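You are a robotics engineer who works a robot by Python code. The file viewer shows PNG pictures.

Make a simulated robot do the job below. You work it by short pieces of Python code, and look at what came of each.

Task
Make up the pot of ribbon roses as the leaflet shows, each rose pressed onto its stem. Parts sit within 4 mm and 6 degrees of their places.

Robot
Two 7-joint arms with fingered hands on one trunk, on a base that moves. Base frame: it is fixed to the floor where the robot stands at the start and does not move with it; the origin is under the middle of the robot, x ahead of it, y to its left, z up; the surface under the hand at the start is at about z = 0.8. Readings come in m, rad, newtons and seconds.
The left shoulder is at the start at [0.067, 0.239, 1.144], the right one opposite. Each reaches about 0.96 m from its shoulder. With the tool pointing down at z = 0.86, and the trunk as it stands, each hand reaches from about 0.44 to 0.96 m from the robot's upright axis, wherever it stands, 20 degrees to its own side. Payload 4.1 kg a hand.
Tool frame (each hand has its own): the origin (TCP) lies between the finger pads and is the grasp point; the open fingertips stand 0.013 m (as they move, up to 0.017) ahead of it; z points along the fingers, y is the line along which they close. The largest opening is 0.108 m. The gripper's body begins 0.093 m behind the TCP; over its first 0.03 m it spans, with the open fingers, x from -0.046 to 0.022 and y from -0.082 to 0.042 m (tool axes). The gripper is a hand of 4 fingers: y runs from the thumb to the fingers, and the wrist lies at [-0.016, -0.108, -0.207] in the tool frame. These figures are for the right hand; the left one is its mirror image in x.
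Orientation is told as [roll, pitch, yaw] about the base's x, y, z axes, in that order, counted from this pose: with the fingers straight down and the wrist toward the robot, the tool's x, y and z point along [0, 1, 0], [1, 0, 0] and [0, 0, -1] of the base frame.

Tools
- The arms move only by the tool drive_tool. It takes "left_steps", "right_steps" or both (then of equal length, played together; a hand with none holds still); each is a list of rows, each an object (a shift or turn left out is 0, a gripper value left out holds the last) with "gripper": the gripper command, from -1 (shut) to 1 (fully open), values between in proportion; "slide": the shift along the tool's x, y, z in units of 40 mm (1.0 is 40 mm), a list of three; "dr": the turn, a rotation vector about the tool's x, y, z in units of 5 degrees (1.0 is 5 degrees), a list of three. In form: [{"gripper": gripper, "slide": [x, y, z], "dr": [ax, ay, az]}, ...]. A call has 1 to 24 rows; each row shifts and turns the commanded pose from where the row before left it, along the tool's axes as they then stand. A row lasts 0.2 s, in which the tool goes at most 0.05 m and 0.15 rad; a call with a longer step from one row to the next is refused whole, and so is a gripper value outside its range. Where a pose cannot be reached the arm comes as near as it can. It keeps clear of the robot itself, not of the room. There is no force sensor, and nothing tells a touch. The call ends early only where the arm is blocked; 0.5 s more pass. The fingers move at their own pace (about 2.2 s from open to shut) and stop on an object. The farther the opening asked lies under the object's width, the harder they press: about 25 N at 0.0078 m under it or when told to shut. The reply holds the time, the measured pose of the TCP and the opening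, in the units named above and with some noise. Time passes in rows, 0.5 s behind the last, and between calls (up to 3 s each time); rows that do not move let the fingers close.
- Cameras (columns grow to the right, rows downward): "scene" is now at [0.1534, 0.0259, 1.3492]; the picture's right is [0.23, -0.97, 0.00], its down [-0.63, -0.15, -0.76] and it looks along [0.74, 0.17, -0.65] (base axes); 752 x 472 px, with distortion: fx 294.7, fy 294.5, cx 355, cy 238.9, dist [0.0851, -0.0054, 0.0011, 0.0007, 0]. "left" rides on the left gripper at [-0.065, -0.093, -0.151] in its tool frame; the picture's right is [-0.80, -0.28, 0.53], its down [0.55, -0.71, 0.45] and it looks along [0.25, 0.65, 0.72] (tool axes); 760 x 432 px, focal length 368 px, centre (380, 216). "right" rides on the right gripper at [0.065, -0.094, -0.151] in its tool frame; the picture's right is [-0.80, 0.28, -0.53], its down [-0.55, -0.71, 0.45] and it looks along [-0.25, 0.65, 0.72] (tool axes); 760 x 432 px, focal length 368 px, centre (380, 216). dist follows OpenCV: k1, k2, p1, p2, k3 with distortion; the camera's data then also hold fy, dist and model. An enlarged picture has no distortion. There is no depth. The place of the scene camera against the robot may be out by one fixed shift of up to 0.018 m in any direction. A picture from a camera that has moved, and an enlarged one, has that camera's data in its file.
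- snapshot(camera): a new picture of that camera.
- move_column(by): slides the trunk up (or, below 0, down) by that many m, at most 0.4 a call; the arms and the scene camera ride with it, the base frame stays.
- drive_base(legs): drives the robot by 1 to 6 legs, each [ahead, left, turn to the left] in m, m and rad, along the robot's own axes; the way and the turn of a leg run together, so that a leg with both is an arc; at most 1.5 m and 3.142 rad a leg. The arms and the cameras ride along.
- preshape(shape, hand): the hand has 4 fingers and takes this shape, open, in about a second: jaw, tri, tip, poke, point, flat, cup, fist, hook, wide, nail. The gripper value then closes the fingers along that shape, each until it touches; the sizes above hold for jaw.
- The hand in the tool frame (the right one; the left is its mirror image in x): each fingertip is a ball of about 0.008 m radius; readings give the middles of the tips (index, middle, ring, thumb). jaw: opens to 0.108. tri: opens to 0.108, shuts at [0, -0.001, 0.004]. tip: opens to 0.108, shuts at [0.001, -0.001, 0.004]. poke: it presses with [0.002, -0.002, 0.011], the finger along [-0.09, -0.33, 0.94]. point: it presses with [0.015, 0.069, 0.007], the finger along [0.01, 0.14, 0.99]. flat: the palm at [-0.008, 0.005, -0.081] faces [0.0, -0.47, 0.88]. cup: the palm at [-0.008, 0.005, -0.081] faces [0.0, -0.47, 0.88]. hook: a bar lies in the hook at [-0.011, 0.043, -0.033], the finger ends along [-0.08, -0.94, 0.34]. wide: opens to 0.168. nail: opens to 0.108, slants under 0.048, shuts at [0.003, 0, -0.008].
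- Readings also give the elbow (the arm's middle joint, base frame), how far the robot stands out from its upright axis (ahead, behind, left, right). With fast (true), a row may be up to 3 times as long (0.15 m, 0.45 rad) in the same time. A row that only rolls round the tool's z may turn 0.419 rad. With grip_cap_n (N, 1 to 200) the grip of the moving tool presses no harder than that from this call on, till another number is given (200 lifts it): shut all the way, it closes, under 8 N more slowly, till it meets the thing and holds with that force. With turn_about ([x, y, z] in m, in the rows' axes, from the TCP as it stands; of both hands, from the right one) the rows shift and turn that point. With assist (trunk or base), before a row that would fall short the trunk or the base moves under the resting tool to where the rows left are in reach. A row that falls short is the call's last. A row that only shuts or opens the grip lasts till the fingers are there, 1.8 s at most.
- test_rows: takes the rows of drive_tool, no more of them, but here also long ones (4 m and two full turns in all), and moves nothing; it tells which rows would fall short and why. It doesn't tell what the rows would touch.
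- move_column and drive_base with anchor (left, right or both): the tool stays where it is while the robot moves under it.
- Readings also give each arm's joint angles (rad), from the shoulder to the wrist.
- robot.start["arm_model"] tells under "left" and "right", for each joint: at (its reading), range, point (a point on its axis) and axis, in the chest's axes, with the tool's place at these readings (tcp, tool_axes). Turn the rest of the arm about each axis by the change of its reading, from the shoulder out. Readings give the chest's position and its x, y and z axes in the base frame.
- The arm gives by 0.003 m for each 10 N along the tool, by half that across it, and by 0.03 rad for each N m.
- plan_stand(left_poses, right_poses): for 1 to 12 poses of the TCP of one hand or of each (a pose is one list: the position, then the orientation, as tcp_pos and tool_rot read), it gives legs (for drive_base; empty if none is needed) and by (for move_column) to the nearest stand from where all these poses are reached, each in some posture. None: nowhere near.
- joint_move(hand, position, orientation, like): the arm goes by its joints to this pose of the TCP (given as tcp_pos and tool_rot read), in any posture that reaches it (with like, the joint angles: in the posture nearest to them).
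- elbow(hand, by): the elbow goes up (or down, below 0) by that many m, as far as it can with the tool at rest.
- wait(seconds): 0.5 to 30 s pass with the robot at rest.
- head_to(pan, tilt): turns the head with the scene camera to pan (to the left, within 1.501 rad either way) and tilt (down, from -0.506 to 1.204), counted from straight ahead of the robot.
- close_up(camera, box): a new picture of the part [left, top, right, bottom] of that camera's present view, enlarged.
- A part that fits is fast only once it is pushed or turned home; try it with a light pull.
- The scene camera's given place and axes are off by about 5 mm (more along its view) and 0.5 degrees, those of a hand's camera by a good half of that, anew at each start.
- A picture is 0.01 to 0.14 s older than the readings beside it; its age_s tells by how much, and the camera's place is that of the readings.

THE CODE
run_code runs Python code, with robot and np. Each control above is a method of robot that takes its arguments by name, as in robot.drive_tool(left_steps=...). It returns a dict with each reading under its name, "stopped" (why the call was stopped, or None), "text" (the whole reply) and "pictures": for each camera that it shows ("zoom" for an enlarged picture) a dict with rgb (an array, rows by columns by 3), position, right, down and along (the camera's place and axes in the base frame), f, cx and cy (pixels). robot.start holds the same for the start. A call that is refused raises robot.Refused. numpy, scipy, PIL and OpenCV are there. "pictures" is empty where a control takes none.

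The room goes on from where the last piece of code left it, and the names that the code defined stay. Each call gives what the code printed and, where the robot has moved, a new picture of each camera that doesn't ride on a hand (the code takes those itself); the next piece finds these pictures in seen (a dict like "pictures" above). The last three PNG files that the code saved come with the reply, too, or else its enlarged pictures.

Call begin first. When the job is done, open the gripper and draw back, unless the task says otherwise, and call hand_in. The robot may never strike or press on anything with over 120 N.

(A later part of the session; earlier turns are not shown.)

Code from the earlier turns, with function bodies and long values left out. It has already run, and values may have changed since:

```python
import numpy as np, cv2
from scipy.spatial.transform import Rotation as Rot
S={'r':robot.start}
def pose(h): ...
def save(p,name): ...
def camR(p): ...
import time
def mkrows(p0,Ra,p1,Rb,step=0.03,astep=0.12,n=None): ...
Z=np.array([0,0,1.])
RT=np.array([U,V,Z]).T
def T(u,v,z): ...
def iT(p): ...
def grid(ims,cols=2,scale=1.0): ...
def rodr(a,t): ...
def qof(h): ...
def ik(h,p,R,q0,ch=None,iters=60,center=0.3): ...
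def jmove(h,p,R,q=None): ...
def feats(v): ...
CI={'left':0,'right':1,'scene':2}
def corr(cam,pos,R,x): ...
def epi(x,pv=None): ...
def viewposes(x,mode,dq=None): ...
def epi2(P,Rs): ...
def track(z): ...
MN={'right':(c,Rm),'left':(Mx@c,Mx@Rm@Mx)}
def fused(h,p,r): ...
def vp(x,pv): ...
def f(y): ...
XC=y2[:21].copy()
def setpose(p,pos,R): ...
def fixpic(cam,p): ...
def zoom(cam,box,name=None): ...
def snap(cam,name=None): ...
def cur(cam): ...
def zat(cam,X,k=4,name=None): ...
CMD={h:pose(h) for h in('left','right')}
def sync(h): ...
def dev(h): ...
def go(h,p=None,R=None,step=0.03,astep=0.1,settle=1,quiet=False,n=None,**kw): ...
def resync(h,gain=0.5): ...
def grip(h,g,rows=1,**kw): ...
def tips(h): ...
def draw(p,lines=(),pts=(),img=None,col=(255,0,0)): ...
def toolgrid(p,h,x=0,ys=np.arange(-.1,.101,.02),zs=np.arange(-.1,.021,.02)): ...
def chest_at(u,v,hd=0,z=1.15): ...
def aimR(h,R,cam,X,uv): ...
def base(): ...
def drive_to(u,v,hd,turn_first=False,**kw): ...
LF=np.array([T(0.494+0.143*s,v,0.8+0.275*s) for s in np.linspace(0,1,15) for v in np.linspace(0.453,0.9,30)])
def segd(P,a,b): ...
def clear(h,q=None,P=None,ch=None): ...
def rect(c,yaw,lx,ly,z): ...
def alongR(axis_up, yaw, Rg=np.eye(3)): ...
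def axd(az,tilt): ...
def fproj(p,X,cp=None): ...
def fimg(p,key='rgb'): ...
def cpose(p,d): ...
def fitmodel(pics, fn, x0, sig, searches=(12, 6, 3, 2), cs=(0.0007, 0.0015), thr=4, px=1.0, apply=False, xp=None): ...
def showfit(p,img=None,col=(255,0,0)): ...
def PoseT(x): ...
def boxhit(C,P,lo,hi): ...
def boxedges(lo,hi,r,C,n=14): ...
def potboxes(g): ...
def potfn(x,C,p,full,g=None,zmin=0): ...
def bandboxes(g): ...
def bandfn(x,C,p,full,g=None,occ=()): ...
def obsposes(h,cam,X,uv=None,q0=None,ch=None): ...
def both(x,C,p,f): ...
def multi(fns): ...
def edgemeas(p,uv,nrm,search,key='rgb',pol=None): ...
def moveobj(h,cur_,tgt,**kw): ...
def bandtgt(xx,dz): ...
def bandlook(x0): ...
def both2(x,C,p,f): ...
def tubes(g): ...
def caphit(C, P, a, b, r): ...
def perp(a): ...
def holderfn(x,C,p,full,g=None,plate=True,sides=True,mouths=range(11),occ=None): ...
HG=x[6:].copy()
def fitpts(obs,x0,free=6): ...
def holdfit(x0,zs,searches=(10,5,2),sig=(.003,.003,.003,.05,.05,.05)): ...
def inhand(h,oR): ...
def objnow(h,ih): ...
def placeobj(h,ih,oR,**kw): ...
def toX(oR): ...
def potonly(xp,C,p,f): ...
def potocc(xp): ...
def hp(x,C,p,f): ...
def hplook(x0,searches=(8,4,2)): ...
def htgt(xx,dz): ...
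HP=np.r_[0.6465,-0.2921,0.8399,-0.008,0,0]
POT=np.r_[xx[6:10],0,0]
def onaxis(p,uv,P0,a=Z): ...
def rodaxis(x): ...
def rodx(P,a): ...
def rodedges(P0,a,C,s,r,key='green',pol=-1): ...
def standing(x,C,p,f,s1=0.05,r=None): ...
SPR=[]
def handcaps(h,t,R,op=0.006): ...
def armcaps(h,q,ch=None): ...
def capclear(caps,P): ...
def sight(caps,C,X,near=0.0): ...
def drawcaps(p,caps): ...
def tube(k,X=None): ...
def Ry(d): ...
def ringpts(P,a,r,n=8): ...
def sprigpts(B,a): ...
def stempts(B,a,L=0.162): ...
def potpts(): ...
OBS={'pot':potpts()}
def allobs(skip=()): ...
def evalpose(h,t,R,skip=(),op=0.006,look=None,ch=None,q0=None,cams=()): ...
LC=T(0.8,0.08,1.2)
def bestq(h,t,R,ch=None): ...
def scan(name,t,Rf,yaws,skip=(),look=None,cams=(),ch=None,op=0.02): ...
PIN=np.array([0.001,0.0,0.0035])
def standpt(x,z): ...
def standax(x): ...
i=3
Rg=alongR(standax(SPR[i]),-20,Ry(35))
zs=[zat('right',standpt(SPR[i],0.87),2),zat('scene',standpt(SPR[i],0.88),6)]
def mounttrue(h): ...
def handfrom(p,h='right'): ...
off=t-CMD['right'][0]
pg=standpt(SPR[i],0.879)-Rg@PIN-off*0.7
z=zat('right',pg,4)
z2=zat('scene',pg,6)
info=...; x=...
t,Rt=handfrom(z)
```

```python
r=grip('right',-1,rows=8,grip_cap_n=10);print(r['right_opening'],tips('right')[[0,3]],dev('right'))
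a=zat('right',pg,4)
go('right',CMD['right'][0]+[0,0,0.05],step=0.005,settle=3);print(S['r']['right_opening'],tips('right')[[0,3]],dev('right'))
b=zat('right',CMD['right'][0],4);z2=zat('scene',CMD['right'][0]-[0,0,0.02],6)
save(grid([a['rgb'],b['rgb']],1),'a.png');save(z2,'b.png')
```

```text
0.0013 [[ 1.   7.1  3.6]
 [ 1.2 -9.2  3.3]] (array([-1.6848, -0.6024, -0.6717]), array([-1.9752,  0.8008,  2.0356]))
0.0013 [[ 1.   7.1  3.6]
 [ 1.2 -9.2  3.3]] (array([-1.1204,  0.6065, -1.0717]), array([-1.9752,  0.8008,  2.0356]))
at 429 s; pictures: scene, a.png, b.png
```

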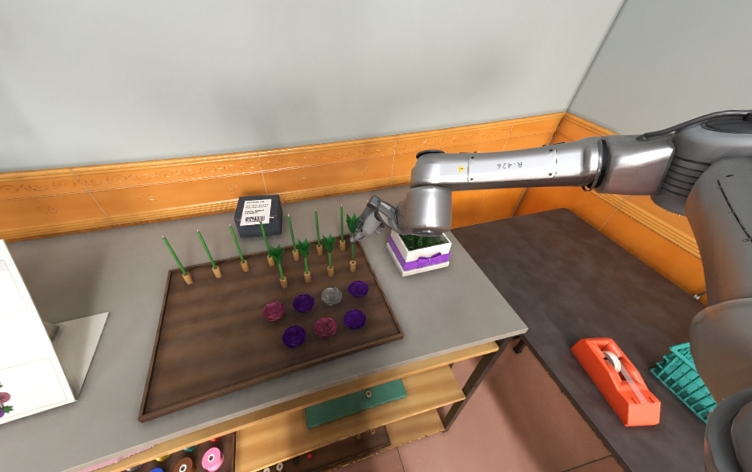

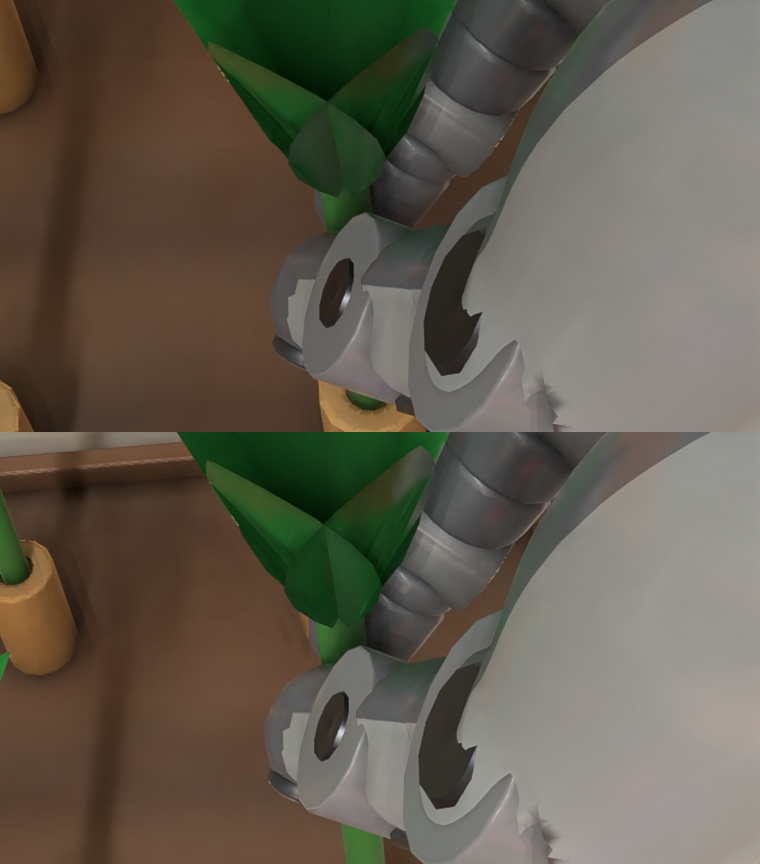

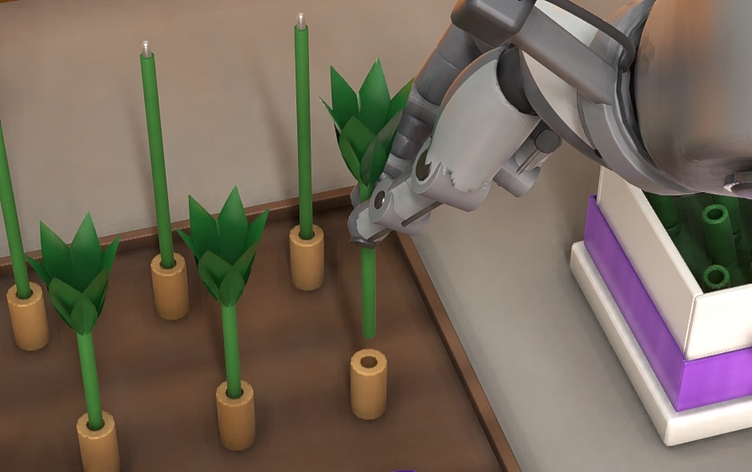

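```python
del OBS['sprig3']
LSP=0.0715 # pinch to lower end
def rodin(h,B,a):
    p,R=CMD[h];return R.T@(B-p),R.T@a
RI=(PIN+LSP*np.array([-np.sin(np.radians(35)),0,np.cos(np.radians(35))]),np.array([np.sin(np.radians(35)),0,-np.cos(np.radians(35))]))
def rodnow(RI,h='right'):
    p,R=CMD[h];return p+R@RI[0],R@RI[1]
def rot_to(a,b):
    ax=np.cross(a,b);s=np.linalg.norm(ax);return rodr(ax/s,np.arctan2(s,a@b)) if s>1e-9 else np.eye(3)
def rodpose(RI,B,a,Rref):
    R=rot_to(Rref@RI[1],a)@Rref;return B-R@RI[0],R
go('right',CMD['right'][0]+[0,0,0.08],step=0.02,settle=0)
M_,a=tube(7);Rr=alongR(a,-30,Ry(35))
go('right',*rodpose(RI,M_+a*0.06,a,Rr),step=0.02,astep=0.06,settle=0)
go('right',*rodpose(RI,M_+a*0.02,a,Rr),step=0.01);print(qof('right'))
def cappts(caps): return np.vstack([np.vstack([ringpts(a+(b-a)*s,(b-a)/np.linalg.norm(b-a),r,6) for s in np.linspace(0,1,5)]) for a,b,r in caps])
RP=[]
for P,R in[(T(0.64,0.077,0.96),alongR(Z,-20,Ry(35))),(T(0.64,0.0,0.96),alongR(Z,-20,Ry(35))),(T(0.64,-0.1,1.0),alongR(Z,-20,Ry(35)))]:
    q=bestq('right',P,R)[1];RP.append(cappts(handcaps('right',P,R)+armcaps('right',q)))
RP=np.vstack(RP)
for cam in[T(0.8,0.2,1.25),T(0.75,0.25,1.28),T(0.85,0.15,1.25)]:
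    for m,an,pn,Rn,q in obsposes('left',cam,T(0.647,-0.292,0.9),q0=[1.6,0.8,-1.5,1.5,-0.8,0.8,-1.0])[:7]:
        caps=handcaps('left',pn,Rn,0.02)+armcaps('left',q)
        print(iT(cam),round(m,2),an,iT(pn).round(2),q.round(2),'toRight',round(capclear(caps,RP),3),'leaflet',round(capclear(caps,LF),3),'wall',round(1.0-max(max(iT(a)[0],iT(b)[0])+r for a,b,r in caps),3))
```

```text
[ 1.407  1.206 -1.491  1.595 -2.011  0.97  -1.614]
[0.8  0.2  1.25] 0.43 -80 [0.68 0.11 1.14] [ 1.53  0.69 -1.57  0.77 -0.5   1.58 -1.88] toRight 0.095 leaflet 0.13 wall 0.165
[0.8  0.2  1.25] 0.42 -100 [0.67 0.1  1.16] [ 1.57  0.72 -1.59  0.86 -0.41  1.58 -1.5 ] toRight 0.099 leaflet 0.148 wall 0.163
[0.8  0.2  1.25] 0.42 -120 [0.67 0.08 1.19] [ 1.61  0.71 -1.61  0.88 -0.3   1.59 -1.13] toRight 0.087 leaflet 0.163 wall 0.161
[0.8  0.2  1.25] 0.41 -60 [0.69 0.12 1.11] [ 1.5   0.62 -1.54  0.61 -0.56  1.59 -2.28] toRight 0.097 leaflet 0.114 wall 0.169
[0.8  0.2  1.25] 0.41 -140 [0.68 0.06 1.21] [ 1.65  0.67 -1.64  0.83 -0.19  1.6  -0.77] toRight 0.101 leaflet 0.178 wall 0.161
[0.8  0.2  1.25] 0.38 -160 [0.71 0.04 1.23] [ 1.68  0.59 -1.69  0.7  -0.06  1.62 -0.43] toRight 0.125 leaflet 0.193 wall 0.163
[0.8  0.2  1.25] 0.31 -180 [0.73 0.02 1.24] [ 1.72  0.45 -1.88  0.45  0.18  1.7  -0.12] toRight 0.156 leaflet 0.212 wall 0.162
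[0.75 0.25 1.28] 0.6 -180 [0.7  0.07 1.27] [ 1.7   0.79 -1.6   0.99 -0.09  1.4  -0.07] toRight 0.14 leaflet 0.211 wall 0.217
[0.75 0.25 1.28] 0.6 -160 [0.67 0.08 1.26] [ 1.66  0.86 -1.56  1.11 -0.19  1.41 -0.38] toRight 0.111 leaflet 0.206 wall 0.214
[0.75 0.25 1.28] 0.59 160 [0.73 0.06 1.27] [ 1.72  0.7  -1.67  0.83  0.    1.42  0.24] toRight 0.173 leaflet 0.214 wall 0.198
[0.75 0.25 1.28] 0.59 -140 [0.64 0.1  1.24] [ 1.62  0.91 -1.52  1.18 -0.3   1.42 -0.71] toRight 0.094 leaflet 0.198 wall 0.213
[0.75 0.25 1.28] 0.58 -120 [0.63 0.12 1.21] [ 1.57  0.94 -1.5   1.21 -0.4   1.43 -1.06] toRight 0.088 leaflet 0.188 wall 0.213
[0.75 0.25 1.28] 0.58 -60 [0.66 0.17 1.13] [ 1.44  0.88 -1.38  0.99 -0.68  1.43 -2.16] toRight 0.119 leaflet 0.138 wall 0.221
[0.75 0.25 1.28] 0.58 -80 [0.64 0.15 1.16] [ 1.48  0.93 -1.44  1.11 -0.6   1.43 -1.79] toRight 0.103 leaflet 0.158 wall 0.218
at 434 s; pictures: scene
```

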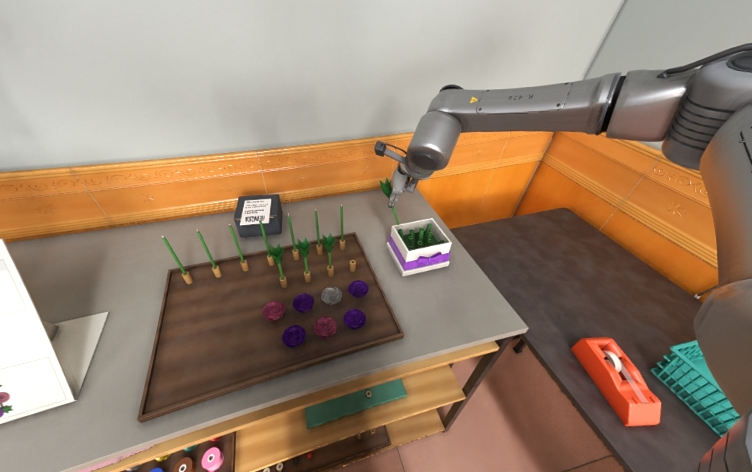

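```python
def leftto(cam,X,an):
    o=[o for o in obsposes('left',cam,X,q0=[1.6,0.8,-1.5,1.5,-0.8,0.8,-1.0]) if o[1]==an][0];return o[2],o[3]
LO2=leftto(T(0.8,0.14,1.26),T(0.647,-0.292,0.9),-80)
go('left',LO2[0]+[0,0.05,0.07],LO2[1]);go('left',LO2[0],settle=3);print(qof('left'),dev('left'))
Xc=T(0.655,-0.28,0.895)
zs=[zat('scene',Xc,6),zat('left',Xc,5),zat('right',M_,2.2)]
B,ar=rodnow(RI)
for z,n in zip(zs,'abc'): save(draw(z,[],[B,M_]),n+'.png')
```

```text
[ 1.524  0.595 -1.363  0.747 -0.717  1.634 -1.696] (array([-1.3666,  0.3466, -1.2338]), array([3.3457, 2.3132, 0.6669]))
at 440 s; pictures: scene, a.png, b.png, c.png
```

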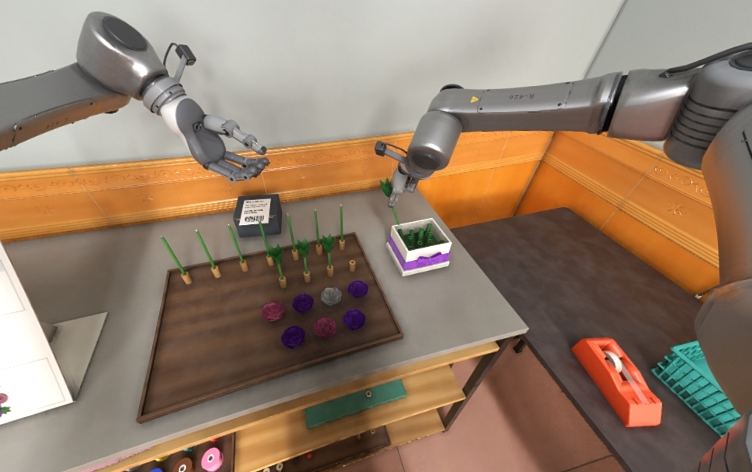

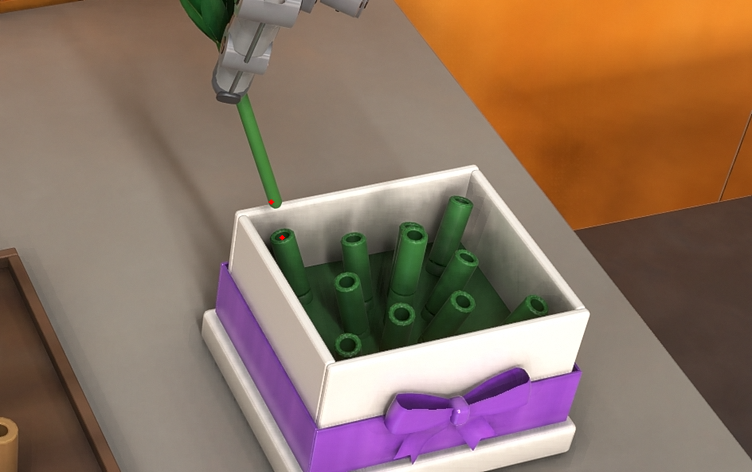

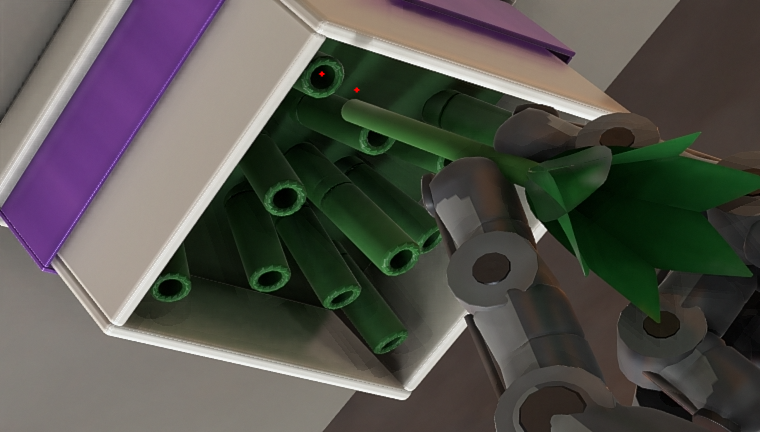

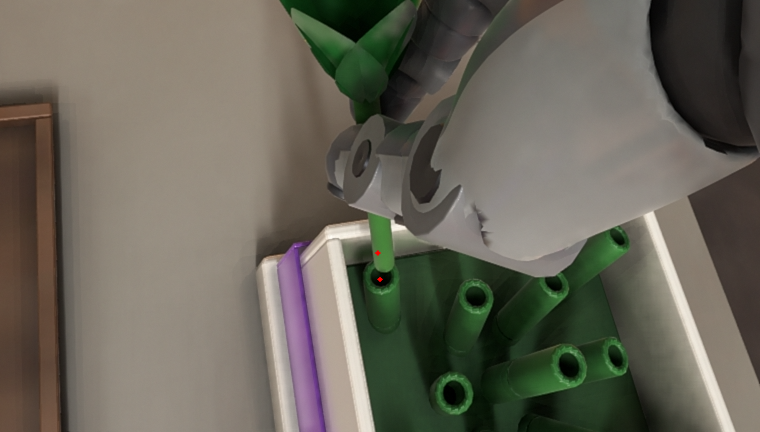

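```python
RS=0.00288
def capocc(caps,grow=0.0):
    def occ(C,P):
        m=np.zeros(len(P),bool)
        for a,b,r in caps: m|=caphit(C,P,a,b,r+grow)
        return m
    return occ
PLACED={}  # name -> list of capsules of the parts already in the pot
def placedcaps(skip=()): return [c for k,v in PLACED.items() if k not in skip for c in v]
def scenefn(x,C,p,f,occ=None):
    # x: holder u,v,z,yaw, pot u,v,z,yaw
    po=potocc(x[4:8]) if f else None
    E=[list(e) for e in holderfn(np.r_[x[:4],0,0],C,p,f,HG,sides=False,plate=False,occ=po)]+[potonly(x[4:8],C,p,f)]
    if f and occ:
        for e in E: e[3]=e[3]&~occ(C,e[0])
    return E
def rodfn(x,C,p,f,smax,occ=None,end=True,smin=0.002):
    B,a=rodaxis(x);e=rodedges(B,a,C,np.linspace(smin,smax,26),RS);E=[e]
    if end:
        m=np.cross(a,B-C);m/=np.linalg.norm(m);n=np.cross(a,m);n*=np.sign(n@(C-B))*np.sign(a@(C-B))
        th=np.radians(np.linspace(-45,45,7));d=np.outer(np.cos(th),n)+np.outer(np.sin(th),m)
        E.append([B+d*(RS-0.0002),np.cross(a,d),d*0.3-a,np.ones(7,bool),'green',-1])
    if f and occ:
        for e in E: e[3]=e[3]&~occ(C,e[0])
    return E
def gradimg(p):
    if 'gx' not in p:
        im=cv2.GaussianBlur(fimg(p,'green')[...,0],(0,0),1.3);p['gx']=cv2.Sobel(im,cv2.CV_32F,1,0)/8;p['gy']=cv2.Sobel(im,cv2.CV_32F,0,1)/8
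    return p['gx'],p['gy']
def samp(im,uv): 
    q=(uv-0.5).astype(np.float32);return cv2.remap(im,q[...,0],q[...,1],cv2.INTER_LINEAR,borderMode=cv2.BORDER_CONSTANT)
def rodsearch(zs,B,a,L,smax,occ,rng=0.012,st=0.0006,smin=0.004):
    # pinch point P=B+a*L nearly fixed; search the lower end sideways
    e1,e2=perp(a);g=np.arange(-rng,rng+1e-9,st);G=np.array([(i,j) for i in g for j in g]);s=np.linspace(smin,smax,14);best=None
    for dp in[(i,j) for i in(-.0012,0,.0012) for j in(-.0012,0,.0012)]:
        P=B+a*L+dp[0]*e1+dp[1]*e2;Bs=B+np.outer(G[:,0],e1)+np.outer(G[:,1],e2);A=P-Bs;A/=np.linalg.norm(A,axis=1)[:,None];sc=0
        for z in zs:
            cp=z.get('fitcp') or (z['position'],camR(z));vis=~occ(cp[0],B+np.outer(s,a))
            if vis.sum()<2: continue
            Q=Bs[:,None]+A[:,None]*s[vis][None,:,None];m=np.cross(A,Bs-cp[0]);m/=np.linalg.norm(m,axis=1)[:,None]
            u1=fproj(z,(Q+RS*m[:,None]).reshape(-1,3),cp).reshape(len(G),-1,2);u2=fproj(z,(Q-RS*m[:,None]).reshape(-1,3),cp).reshape(len(G),-1,2)
            n=u1-u2;n/=np.linalg.norm(n,axis=2)[...,None];gx,gy=gradimg(z)
            g1=-(samp(gx,u1)*n[...,0]+samp(gy,u1)*n[...,1]);g2=samp(gx,u2)*n[...,0]+samp(gy,u2)*n[...,1]
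            sc=sc+(np.tanh(g1/8)+np.tanh(g2/8)).sum(1)
        k=sc.argmax()
        if best is None or sc[k]>best[0]: best=(sc[k],Bs[k],A[k])
    return best[1],best[2]
def endsearch(zs,B,a,occ,rng=0.008):
    ss=np.arange(-rng,rng,0.0002);sc=np.zeros(len(ss))
    for z in zs:
        cp=z.get('fitcp') or (z['position'],camR(z));e=rodfn(rodx(B,a),cp[0],z,True,0.02,occ)[1];gx,gy=gradimg(z)
        if not e[3].any(): continue
        Q=e[0][e[3]][None]+ss[:,None,None]*a;u=fproj(z,Q.reshape(-1,3),cp).reshape(len(ss),-1,2)
        n=np.diff(fproj(z,[B,B+a*0.001],cp),axis=0)[0];n/=np.linalg.norm(n)
        sc+=np.tanh((samp(gx,u)*n[0]+samp(gy,u)*n[1])/10).sum(1)
    return B+a*ss[sc.argmax()]
SX=np.r_[HP[:4],POT[:4]]
def takeviews(X,Xr=None,cams=('scene','left','right'),kr=2.2):
    return [zat(c,X if c!='right' or Xr is None else Xr,{'scene':6,'left':5,'right':kr}[c]) for c in cams]
def lookrod(k,L,smax,wide=False,zs=None,show=True,end=True,smin=0.002,cams=('scene','left','right'),upd_ri=True):
    global RI,SX,HP,POT
    M_,at=tube(k);B,a=rodnow(RI)
    if zs is None:
        Xc=(T(HP[0],HP[1],0.885)+B+a*smax*0.4)/2;zs=takeviews(Xc,(M_+T(HP[0],HP[1],0.885))/2,cams)
    for z in zs: z['cs']=(0.0012,0.002)
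    hc=handcaps('right',*CMD['right'])+placedcaps();o1=capocc(hc+[(B,B+a*L,0.0035)],0.001);po=potocc(SX[4:8]);o2=lambda C,P:capocc(hc,0.001)(C,P)|po(C,P)
    sg=[.003,.003,.0003,.02]*2
    sx,info=fitmodel(zs,multi(lambda x,C,p,f:scenefn(x,C,p,f,o1)),SX,sg,searches=(14,6,3) if wide else (10,4),apply=True)
    B,a=rodsearch(zs,B,a,L,smax,o2,0.012 if wide else 0.003,0.0006 if wide else 0.0004,smin=smin+0.002)
    if end: B=endsearch(zs,B,a,o2,0.008 if wide else 0.002)
    x,info=fitmodel(zs,multi(lambda x,C,p,f:scenefn(x[:8],C,p,f,o1)+rodfn(x[8:],C,p,f,smax,o2,end,smin)),np.r_[sx,rodx(B,a)],sg+[.003,.003,.002 if end else 1e-4,.05,.05],searches=(4,2.5),thr=3)
    SX=x[:8];HP=np.r_[SX[:4],0,0];POT=np.r_[SX[4:],0,0];B,a=rodaxis(x[8:]);M_,at=tube(k)
    if upd_ri: RI=rodin('right',B,a)
    d=B-M_;h=d@at;lat=d-h*at
    print('h %.2f lat %s |%.2f| ang %.2f deg %s'%(h*1000,(iT(lat)*1000).round(2),np.linalg.norm(lat)*1000,np.degrees(np.arccos(min(1,a@at))),(iT(a-at)*57.3).round(1)),info,'H',(SX[:4]*1000).round(1))
    if show:
        ims=[]
        for z in zs:
            c=fproj(z,[M_+at*max(h,0)*0.5+at*0.006],z['fitcp'])[0];w=int(0.032*z['f']/np.linalg.norm(M_-z['position']))
            Mx=np.array([[1,0,w-c[0]],[0,1,w-c[1]]])*(200/w)
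            im=cv2.warpAffine(z['rgb'],Mx,(400,400),flags=cv2.INTER_CUBIC)
            for u in (z['fituv']-0.5)@Mx[:,:2].T+Mx[:,2]:
                if 0<u[0]<400 and 0<u[1]<400: cv2.circle(im,(int(u[0]*16),int(u[1]*16)),14,(255,0,0),-1,cv2.LINE_AA,4)
            ims.append(im)
        S['crop']=grid(ims,3);save(S['crop'],'a.png')
    S['zs']=zs
    return h,lat,B,a
t=time.time();res=lookrod(7,LSP,0.055,True,zs);print(time.time()-t,RI)
```

```text
h 20.41 lat [-4.45 -0.55  1.24] |4.66| ang 3.01 deg [ 2.9  0.3 -0.9] [('scene', 286, 267, 0.26), ('left', 245, 195, 0.17), ('right', 0, 0, None)] H [ 646.6 -293.   840.    -5.9]
38.86391258239746 (array([-0.0429, -0.0033,  0.0598]), array([ 0.6  ,  0.04 , -0.799]))
at 440 s; pictures: a.png
```

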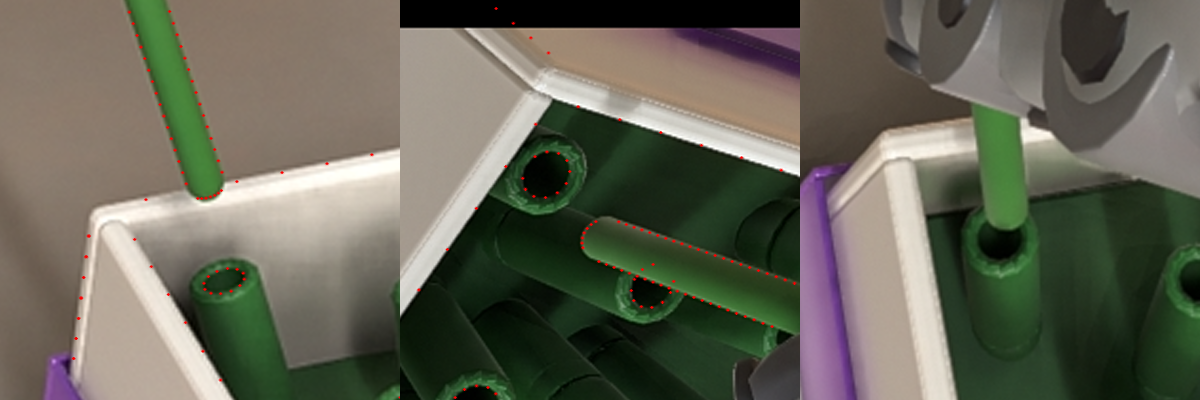

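```python
def capocc(caps,grow=0.0):
    def occ(C,P):
        m=np.zeros(len(P),bool)
        for a,b,r in caps:
            if segd(C[None],a,b)>r+0.012: m|=caphit(C,P,a,b,r+grow)
        return m
    return occ
MEMO={}
def memo(tag,x,C,fn):
    k=(tag,np.asarray(x).tobytes(),C.tobytes())
    if k not in MEMO:
        if len(MEMO)>3000: MEMO.clear()
        MEMO[k]=fn()
    return MEMO[k]
def scenefn(x,C,p,f,occ=None):
    if not f:
        HL=memo('hl',HG,np.zeros(3),lambda:holderfn(np.zeros(6),np.array([0,0,1.]),p,False,HG,sides=False,plate=False)[0][0]@RT)
        o,R=PoseT(np.r_[x[:4],0,0]);P=o+HL@R.T
        PL=memo('pl',np.zeros(1),C,lambda:(lambda o,R:(potonly(SX[4:8],C,p,False)[0]-o)@R)(*PoseT(np.r_[SX[4:8],0,0])))
        o,R=PoseT(np.r_[x[4:8],0,0]);Q=o+PL@R.T
        return [[P,P,P,np.ones(len(P),bool),'lum',1],[Q,Q,Q,np.ones(len(Q),bool),'rgb',None]]
    E=[list(e) for e in holderfn(np.r_[x[:4],0,0],C,p,f,HG,sides=False,plate=False,occ=potocc(x[4:8]))]+[potonly(x[4:8],C,p,f)]
    if occ:
        for e in E: e[3]=e[3]&~occ(C,e[0])
    return E
t=time.time();res=lookrod(7,LSP,0.055,False,zs);print(time.time()-t,RI)
def aimrod(k,h,lat=np.zeros(3),**kw):
    M_,at=tube(k);kw.setdefault('settle',3);kw.setdefault('step',0.005);kw.setdefault('astep',0.02)
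    return go('right',*rodpose(RI,M_+at*h+lat,at,CMD['right'][1]),**kw)
aimrod(7,0.004)
t=time.time();res=lookrod(7,LSP,0.055);print(time.time()-t,RI)
```

```text
h 20.43 lat [-4.43 -0.54  1.23] |4.63| ang 2.99 deg [ 2.8  0.3 -0.9] [('scene', 285, 266, 0.28), ('left', 239, 192, 0.17), ('right', 140, 65, 0.15)] H [ 646.8 -292.8  840.    -6. ]
4.476715087890625 (array([-0.0426, -0.0031,  0.0598]), array([ 0.5999,  0.0397, -0.7991]))
h 4.33 lat [-0.05  1.51 -0.44] |1.58| ang 0.39 deg [ 0.   0.4 -0.1] [('scene', 279, 258, 0.25), ('left', 221, 179, 0.18), ('right', 156, 79, 0.21)] H [ 646.5 -292.6  839.9   -6. ]
12.883095979690552 (array([-0.0412, -0.0042,  0.0604]), array([ 0.6048,  0.0366, -0.7955]))
at 443 s; pictures: scene, a.png
```

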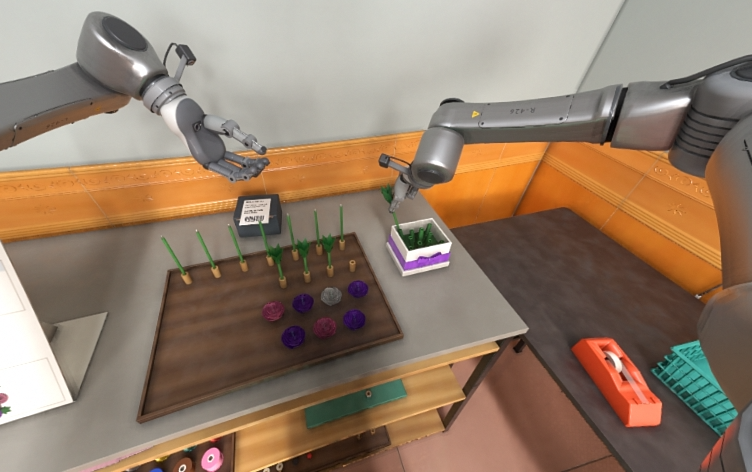

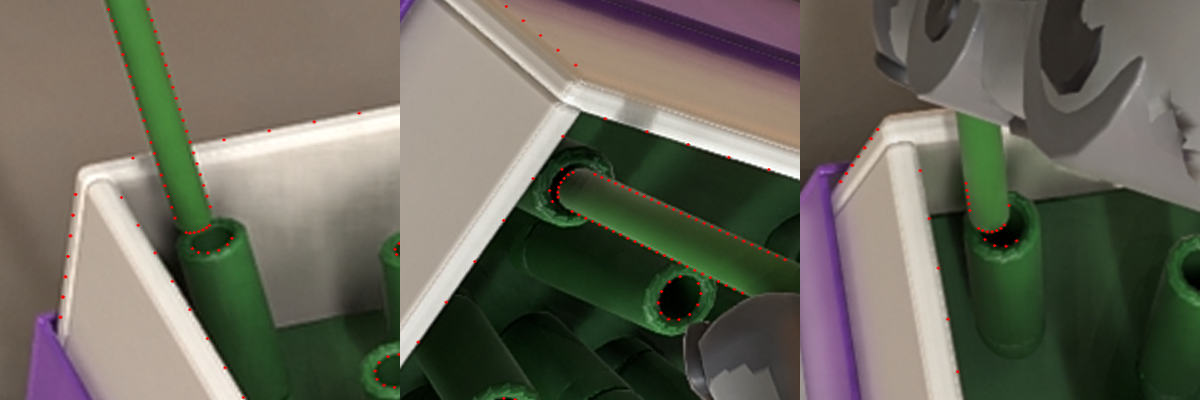

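```python
def shiftrod(k,h,**kw):
    M_,at=tube(k);B,a=rodnow(RI);kw.setdefault('settle',4)
    return go('right',CMD['right'][0]+M_+at*h-B,step=0.003,**kw)
for it in range(3):
    shiftrod(7,0.003);h,lat,B,a=lookrod(7,LSP,0.055)
    if np.linalg.norm(lat)<0.00025: break
```

```text
h 3.16 lat [-0.15 -0.47  0.18] |0.52| ang 0.43 deg [ 0.   0.4 -0.1] [('scene', 272, 252, 0.24), ('left', 217, 176, 0.17), ('right', 150, 73, 0.18)] H [ 646.8 -292.6  839.9   -6.1]
h 3.29 lat [-0.17 -0.39  0.16] |0.45| ang 0.33 deg [ 0.   0.3 -0.1] [('scene', 272, 252, 0.24), ('left', 216, 175, 0.17), ('right', 148, 72, 0.16)] H [ 646.8 -292.6  839.9   -5.9]
h 2.92 lat [ 0.15  0.34 -0.14] |0.39| ang 0.42 deg [ 0.   0.4 -0.1] [('scene', 277, 256, 0.24), ('left', 217, 175, 0.17), ('right', 150, 73, 0.18)] H [ 646.6 -292.7  839.9   -6. ]
at 448 s; pictures: scene, a.png
```

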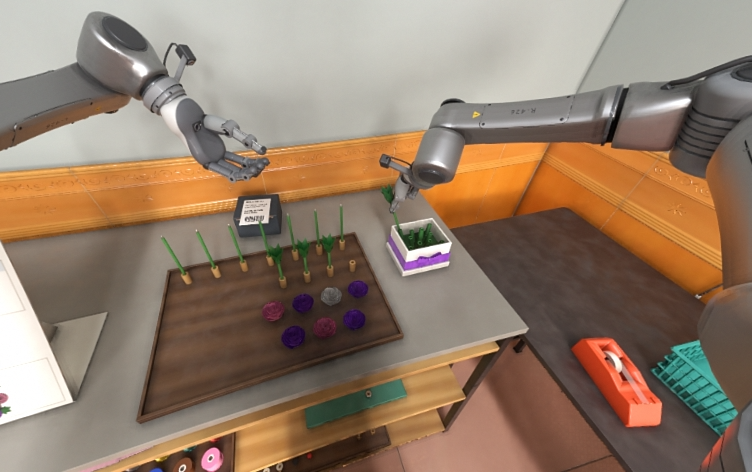

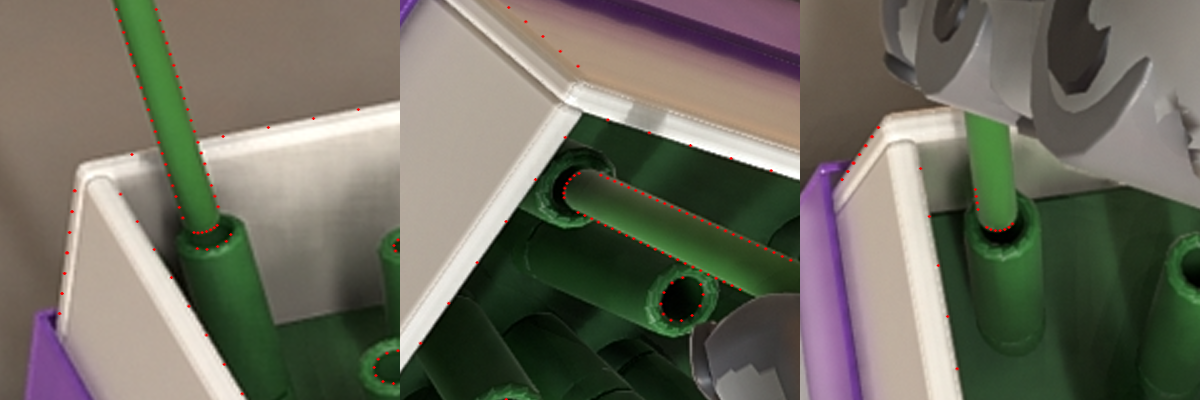

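```python
def ownpic(k=3):
    p,R=CMD['right'];return zoom('right',[380-760/k/2-10,262-432/k/2,380+760/k/2-10,262+432/k/2])
def push(k,d,step=0.001,settle=2,lat=np.zeros(3)):
    M_,at=tube(k);r=go('right',CMD['right'][0]-at*d+lat,step=step,settle=settle,quiet=True)
    dv=(pose('right')[0]-CMD['right'][0]);return round(dv@at*1000,1)
o0=ownpic();print('dev along',push(7,0))
print('dev along',push(7,0.008,lat=-lat*0.5))
o1=ownpic()
res=lookrod(7,LSP,0.055,end=False,smin=0.008,upd_ri=False)
save(grid([o0['rgb'],o1['rgb']],2,0.7),'b.png')
```

```text
dev along -0.6
dev along -1.0
h -4.43 lat [ 0.12 -0.4   0.09] |0.43| ang 0.45 deg [ 0.2  0.4 -0.2] [('scene', 265, 244, 0.24), ('left', 197, 156, 0.19), ('right', 138, 60, 0.2)] H [ 646.4 -292.9  839.9   -5.4]
at 451 s; pictures: scene, a.png, b.png
```

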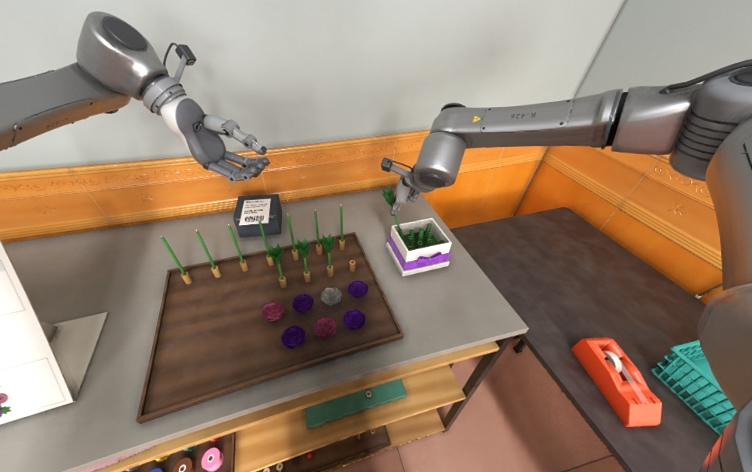

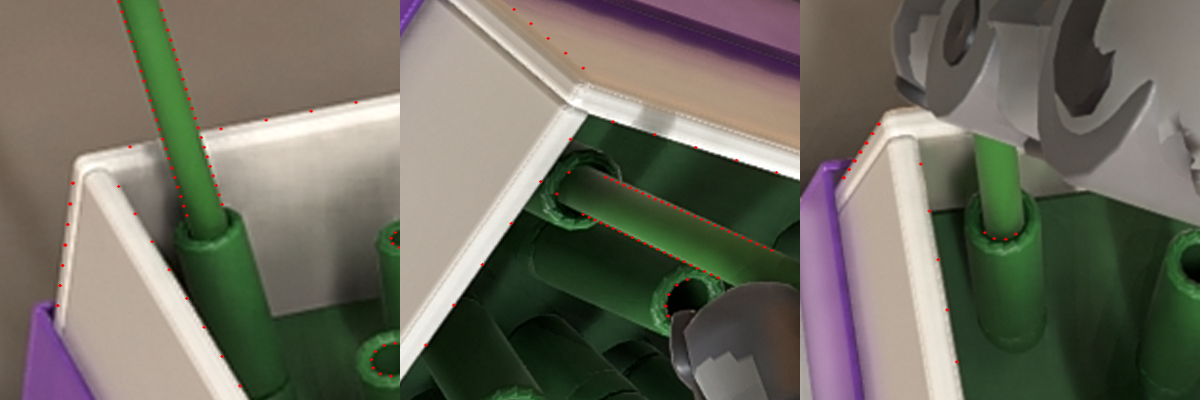

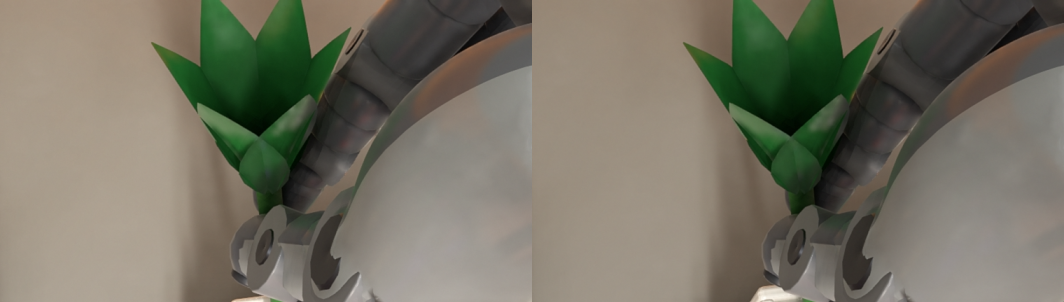

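```python
def slip(o0,o1,box=(330,170,420,285)):
    l,t,r,b=box;tp=o0['rgb'][t:b,l:r];m=cv2.matchTemplate(o1['rgb'][max(t-70,0):b+70,l-70:r+70],tp,cv2.TM_CCOEFF_NORMED)
    j,i=np.unravel_index(m.argmax(),m.shape);return int(i-70),int(j-(t-max(t-70,0))),round(float(m.max()),2)
def depth(k):
    M_,at=tube(k);return round((rodnow(RI)[0]-M_)@at*1000,1)
for d in(0.01,0.008,0.004,0.003,0.002,0.002,0.002,0.002):
    dv=push(7,d,step=0.002);o1=ownpic();sl=slip(o0,o1);print(depth(7),dv,sl)
    if dv>2.5 or abs(sl[1])>8: break
save(grid([o0['rgb'],o1['rgb']],2,0.7),'b.png');zat('scene',tube(7)[0],6,'a.png')
```

```text
-15.0 -0.5 (0, 0, 0.98)
-23.0 0.4 (1, 0, 0.96)
-27.0 -0.8 (0, -1, 0.95)
-30.0 0.7 (-2, 0, 0.94)
-32.0 2.1 (-1, -2, 0.94)
-34.0 2.9 (-1, -8, 0.93)
at 460 s; pictures: scene, b.png, a.png
```

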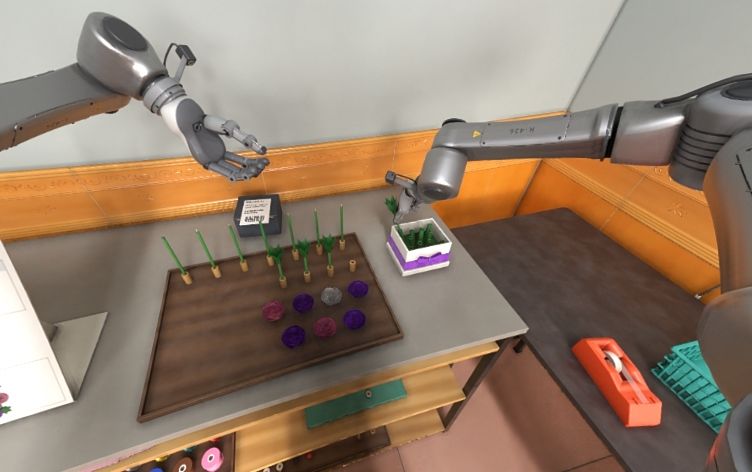

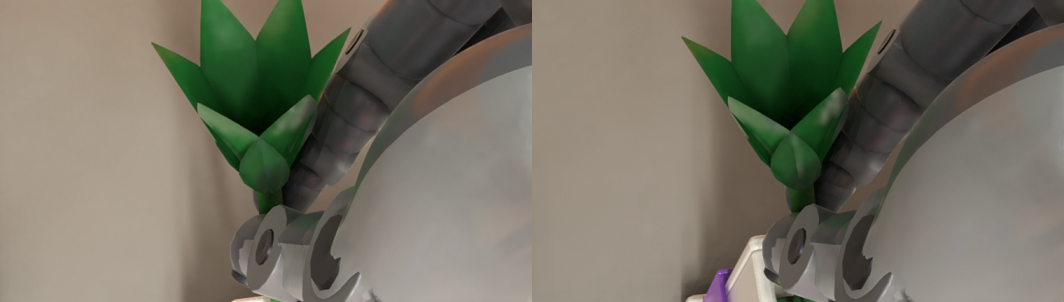

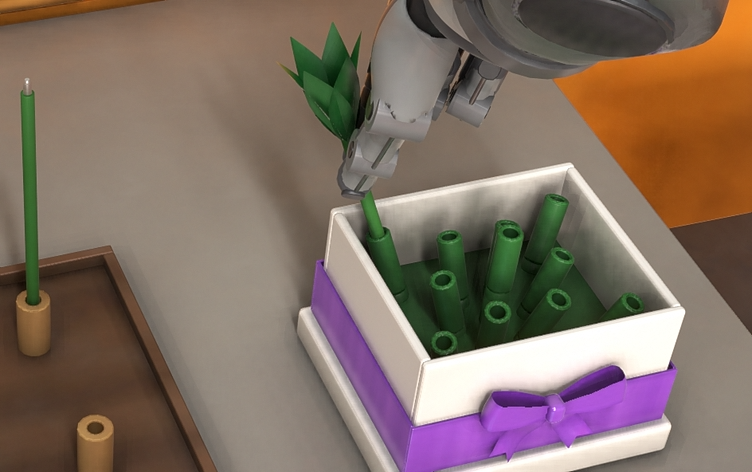

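```python
a0=zat('scene',tube(7)[0],6)
dv=push(7,-0.009,step=0.002);o2=ownpic();print(depth(7),dv,slip(o0,o2))
res=lookrod(7,LSP,0.06,end=False,smin=0.03,upd_ri=False)
a1=zat('scene',tube(7)[0],6);save(grid([a0['rgb'],a1['rgb']],1),'b.png')
```

```text
-25.0 -0.5 (0, -5, 0.94)
h -24.24 lat [-0.81 -0.15  0.24] |0.86| ang 1.22 deg [ 1.   0.6 -0.4] [('scene', 256, 238, 0.24), ('left', 176, 135, 0.17), ('right', 126, 60, 0.13)] H [ 646.2 -292.8  839.9   -4.6]
at 462 s; pictures: scene, a.png, b.png
```

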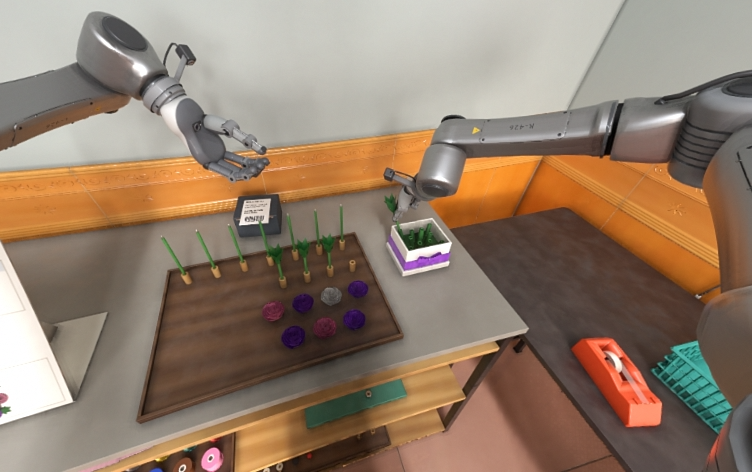

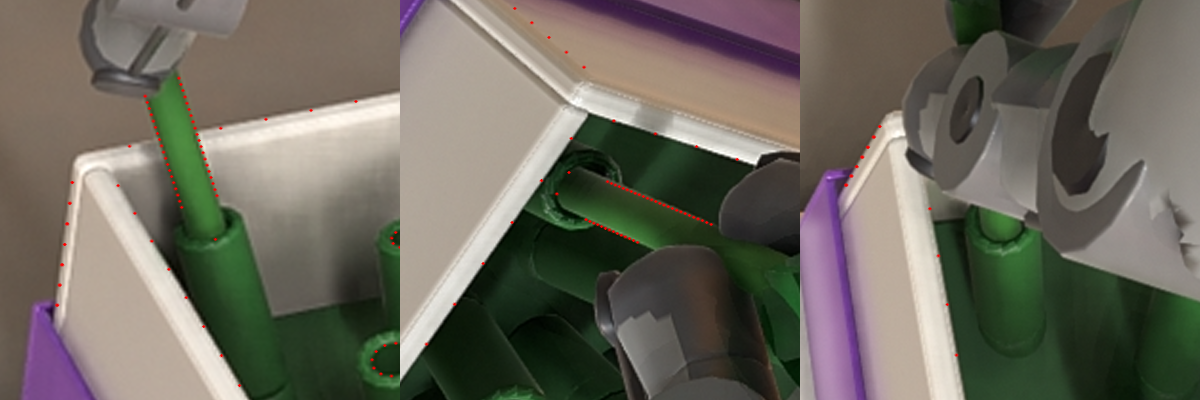

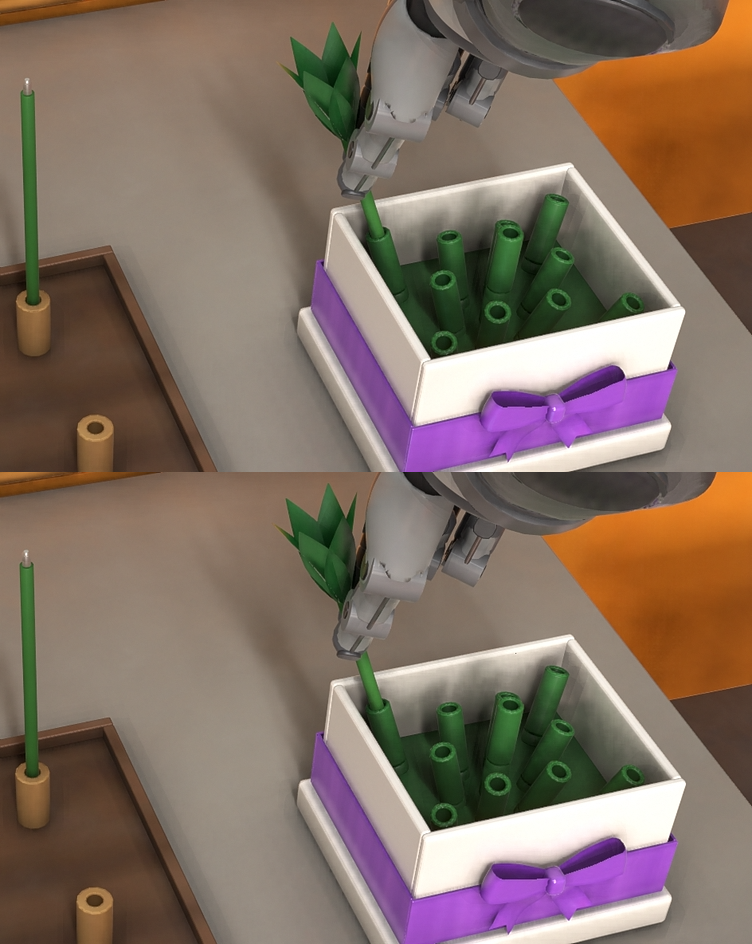

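```python
dv=push(7,0.0075,step=0.002);print(depth(7),dv)
grip('right',-0.55,rows=2)
p,R=CMD['right'];go('right',p-R[:,2]*0.06,step=0.01)
go('right',CMD['right'][0]+[0,0,0.07])
def regsprig(name,k):
    M_,at=tube(k);B=M_-at*0.03;OBS[name]=sprigpts(B,at);PLACED[name]=[(M_,B+at*0.086,0.0035),(B+at*0.1,B+at*0.118,0.015)]
regsprig('L7',7)
zat('scene',T(0.647,-0.28,0.9),5,'a.png');zat('left',T(0.647,-0.28,0.9),3.5,'b.png')
i=2;scan('pick2',T(SPR[i][0],SPR[i][1],0.88),lambda y:alongR(Z,y,Ry(35)),range(-80,30,10),['sprig2'],op=0.03)
M_,a=tube(10);SC=cur('scene')['position'];LC=cur('left')['position']
scan('tube10',M_+a*0.045,lambda y:alongR(a,y,Ry(35)),range(-120,40,10),['sprig2'],M_+a*0.005,[SC,LC])
```

```text
-32.5 1.5
pick2: [-80: m0.56 c15 ] [-70: m0.56 c20 ] [-60: m0.44 c26 ] [-50: m0.33 c31 ] [-40: m0.23 c34 ] [-30: m0.19 c38 ] [-20: m0.27 c41 ] [-10: m0.43 c35 ] [0: m0.37 c23 ] [10: m0.23 c12 ] 
tube10: [-120: m0.28 c24 -27,4] [-110: m0.28 c23 -28,6] [-100: m0.28 c23 -26,8] [-90: m0.29 c22 -23,11] [-80: m0.28 c22 -45,13] [-70: m0.25 c21 -17,16] [-10: m0.27 c21 -6,12] [0: m0.32 c22 -3,9] [30: m0.26 c24 5,3]
at 468 s; pictures: scene, a.png, b.png
```

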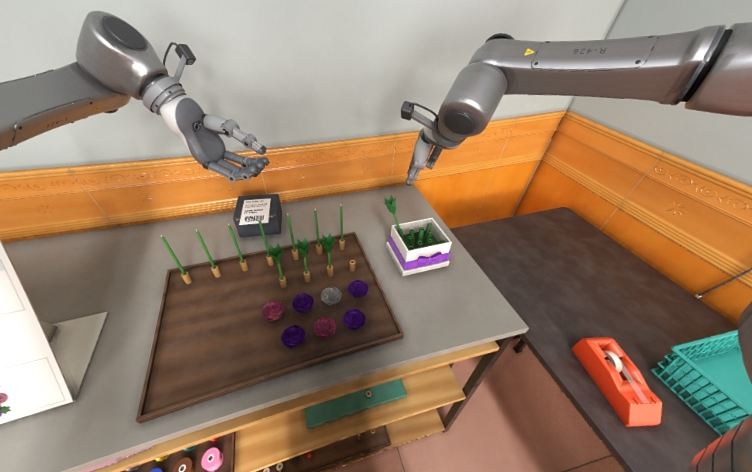

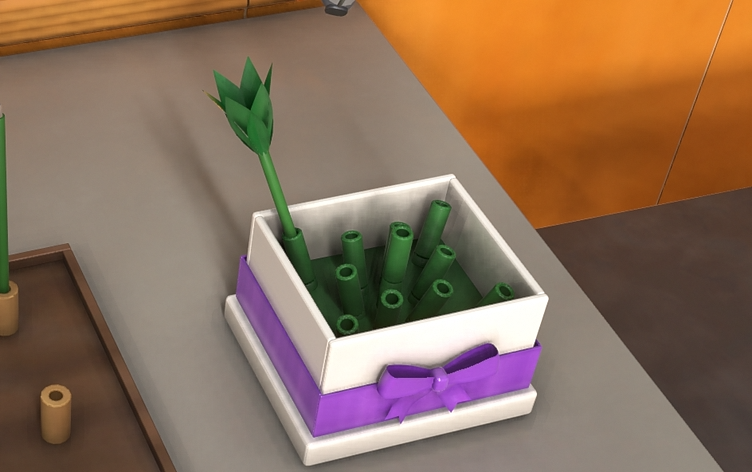

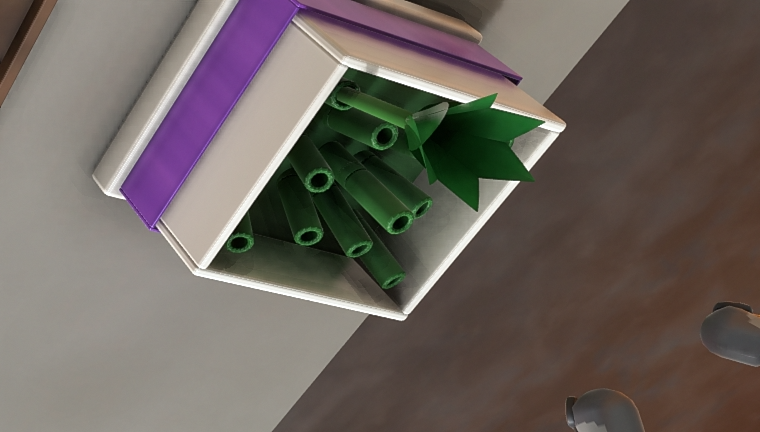

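```python
HELD=[]  # capsules in tool frame
def pathclear(h,p,R=None,skip=(),op=0.03,n=10):
    p0,Ra=CMD[h];R=Ra if R is None else R;rv=Rot.from_matrix(Ra.T@R).as_rotvec();q=qof(h);O=allobs(skip);best=9;mm=9
    for s in np.linspace(0,1,n+1)[1:]:
        t=p0+(p-p0)*s;Rs=Ra@Rot.from_rotvec(rv*s).as_matrix();q,e,m=ik(h,t,Rs,q,iters=12,center=0.05);mm=min(mm,m)
        caps=handcaps(h,t,Rs,op)+armcaps(h,q)+([(t+Rs@a,t+Rs@b,r) for a,b,r in HELD] if h=='right' else [])
        best=min(best,capclear(caps,O),min(min(a[2],b[2])-r for a,b,r in caps)-0.808)
    return best
class Halt(Exception): pass
def sgo(p,R=None,skip=(),need=0.012,h='right',op=0.03,**kw):
    c=pathclear(h,p,R,skip,op)
    if c<need: raise Halt('clearance %.1f mm'%(c*1000))
    p0,Ra=CMD[h];rows=mkrows(p0,Ra,np.array(p),Ra if R is None else R,0.05,0.15)
    if len(rows)>24: rows=mkrows(p0,Ra,np.array(p),Ra if R is None else R,n=24)
    tx=robot.test_rows(**{h+'_steps':rows})['text'].split('\n')[0]
    if 'every row' not in tx: raise Halt(tx)
    r=go(h,p,R,**kw)
    if S['bad']: raise Halt('move fell short')
    return r
def RIslant(L,al): al=np.radians(al);return (PIN+L*np.array([-np.sin(al),0,np.cos(al)]),np.array([np.sin(al),0,-np.cos(al)]))
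def picksprig(i,yaw=-15):
    global RI,HELD
    nm='sprig%d'%i;HELD=[]
    if abs(S['r']['right_opening']-0.023)>0.005: grip('right',-0.55)
    Rg=alongR(standax(SPR[i]),yaw,Ry(35));pg=standpt(SPR[i],0.879)-Rg@PIN;pre=pg-Rg[:,2]*0.05
    sgo(np.r_[pre[:2],1.02],Rg,settle=0);sgo(pre,skip=[nm],need=0.005,step=0.02,settle=3)
    zs=[zat('right',standpt(SPR[i],0.87),2),zat('scene',standpt(SPR[i],0.88),6)]
    x,info=fitmodel(zs,multi(lambda x,C,p,f:standing(x,C,p,f,r=0.00287)),SPR[i][:4],[.002,.002,.03,.03],searches=(14,6,2));print(x*1000,info)
    save(grid([showfit(z) for z in zs],2,0.7),'a.png')
    if info[0][2]<28 or np.linalg.norm(x[:2]-SPR[i][:2])>0.004: raise Halt('sprig not where expected')
    SPR[i][:4]=x;t,Rt=handfrom(zs[0]);off=t-CMD['right'][0];print('hand-CMD',iT(off)*1000)
    pg=standpt(SPR[i],0.879)-Rg@PIN-off*0.8
    go('right',pg,step=0.01,settle=2)
    grip('right',-0.8,rows=1,grip_cap_n=7)
    r=grip('right',-1,rows=8,grip_cap_n=10);print(r['right_opening'],tips('right')[[0,3]].tolist())
    go('right',CMD['right'][0]+[0,0,0.05],step=0.005,settle=2)
    del OBS[nm];RI=RIslant(LSP,35);HELD=[(RI[0],RI[0]+RI[1]*0.086,0.004),(RI[0]+RI[1]*0.11,RI[0]+RI[1]*0.12,0.02)]
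    save(grid([ownpic()['rgb'],zat('scene',CMD['right'][0]-[0,0,0.02],6)['rgb']],2,0.7),'b.png')
picksprig(2,-10)
```

```text
[641.1738 -43.1126  -4.7393  -1.288 ] [('right', 40, 40, 0.15), ('scene', 40, 40, 0.05)]
hand-CMD [-1.0421 -0.8209 -0.1128]
0.0032 [[1.6, 7.7, 3.6], [0.7, -10.7, 3.5]]
at 480 s; pictures: scene, a.png, b.png
```

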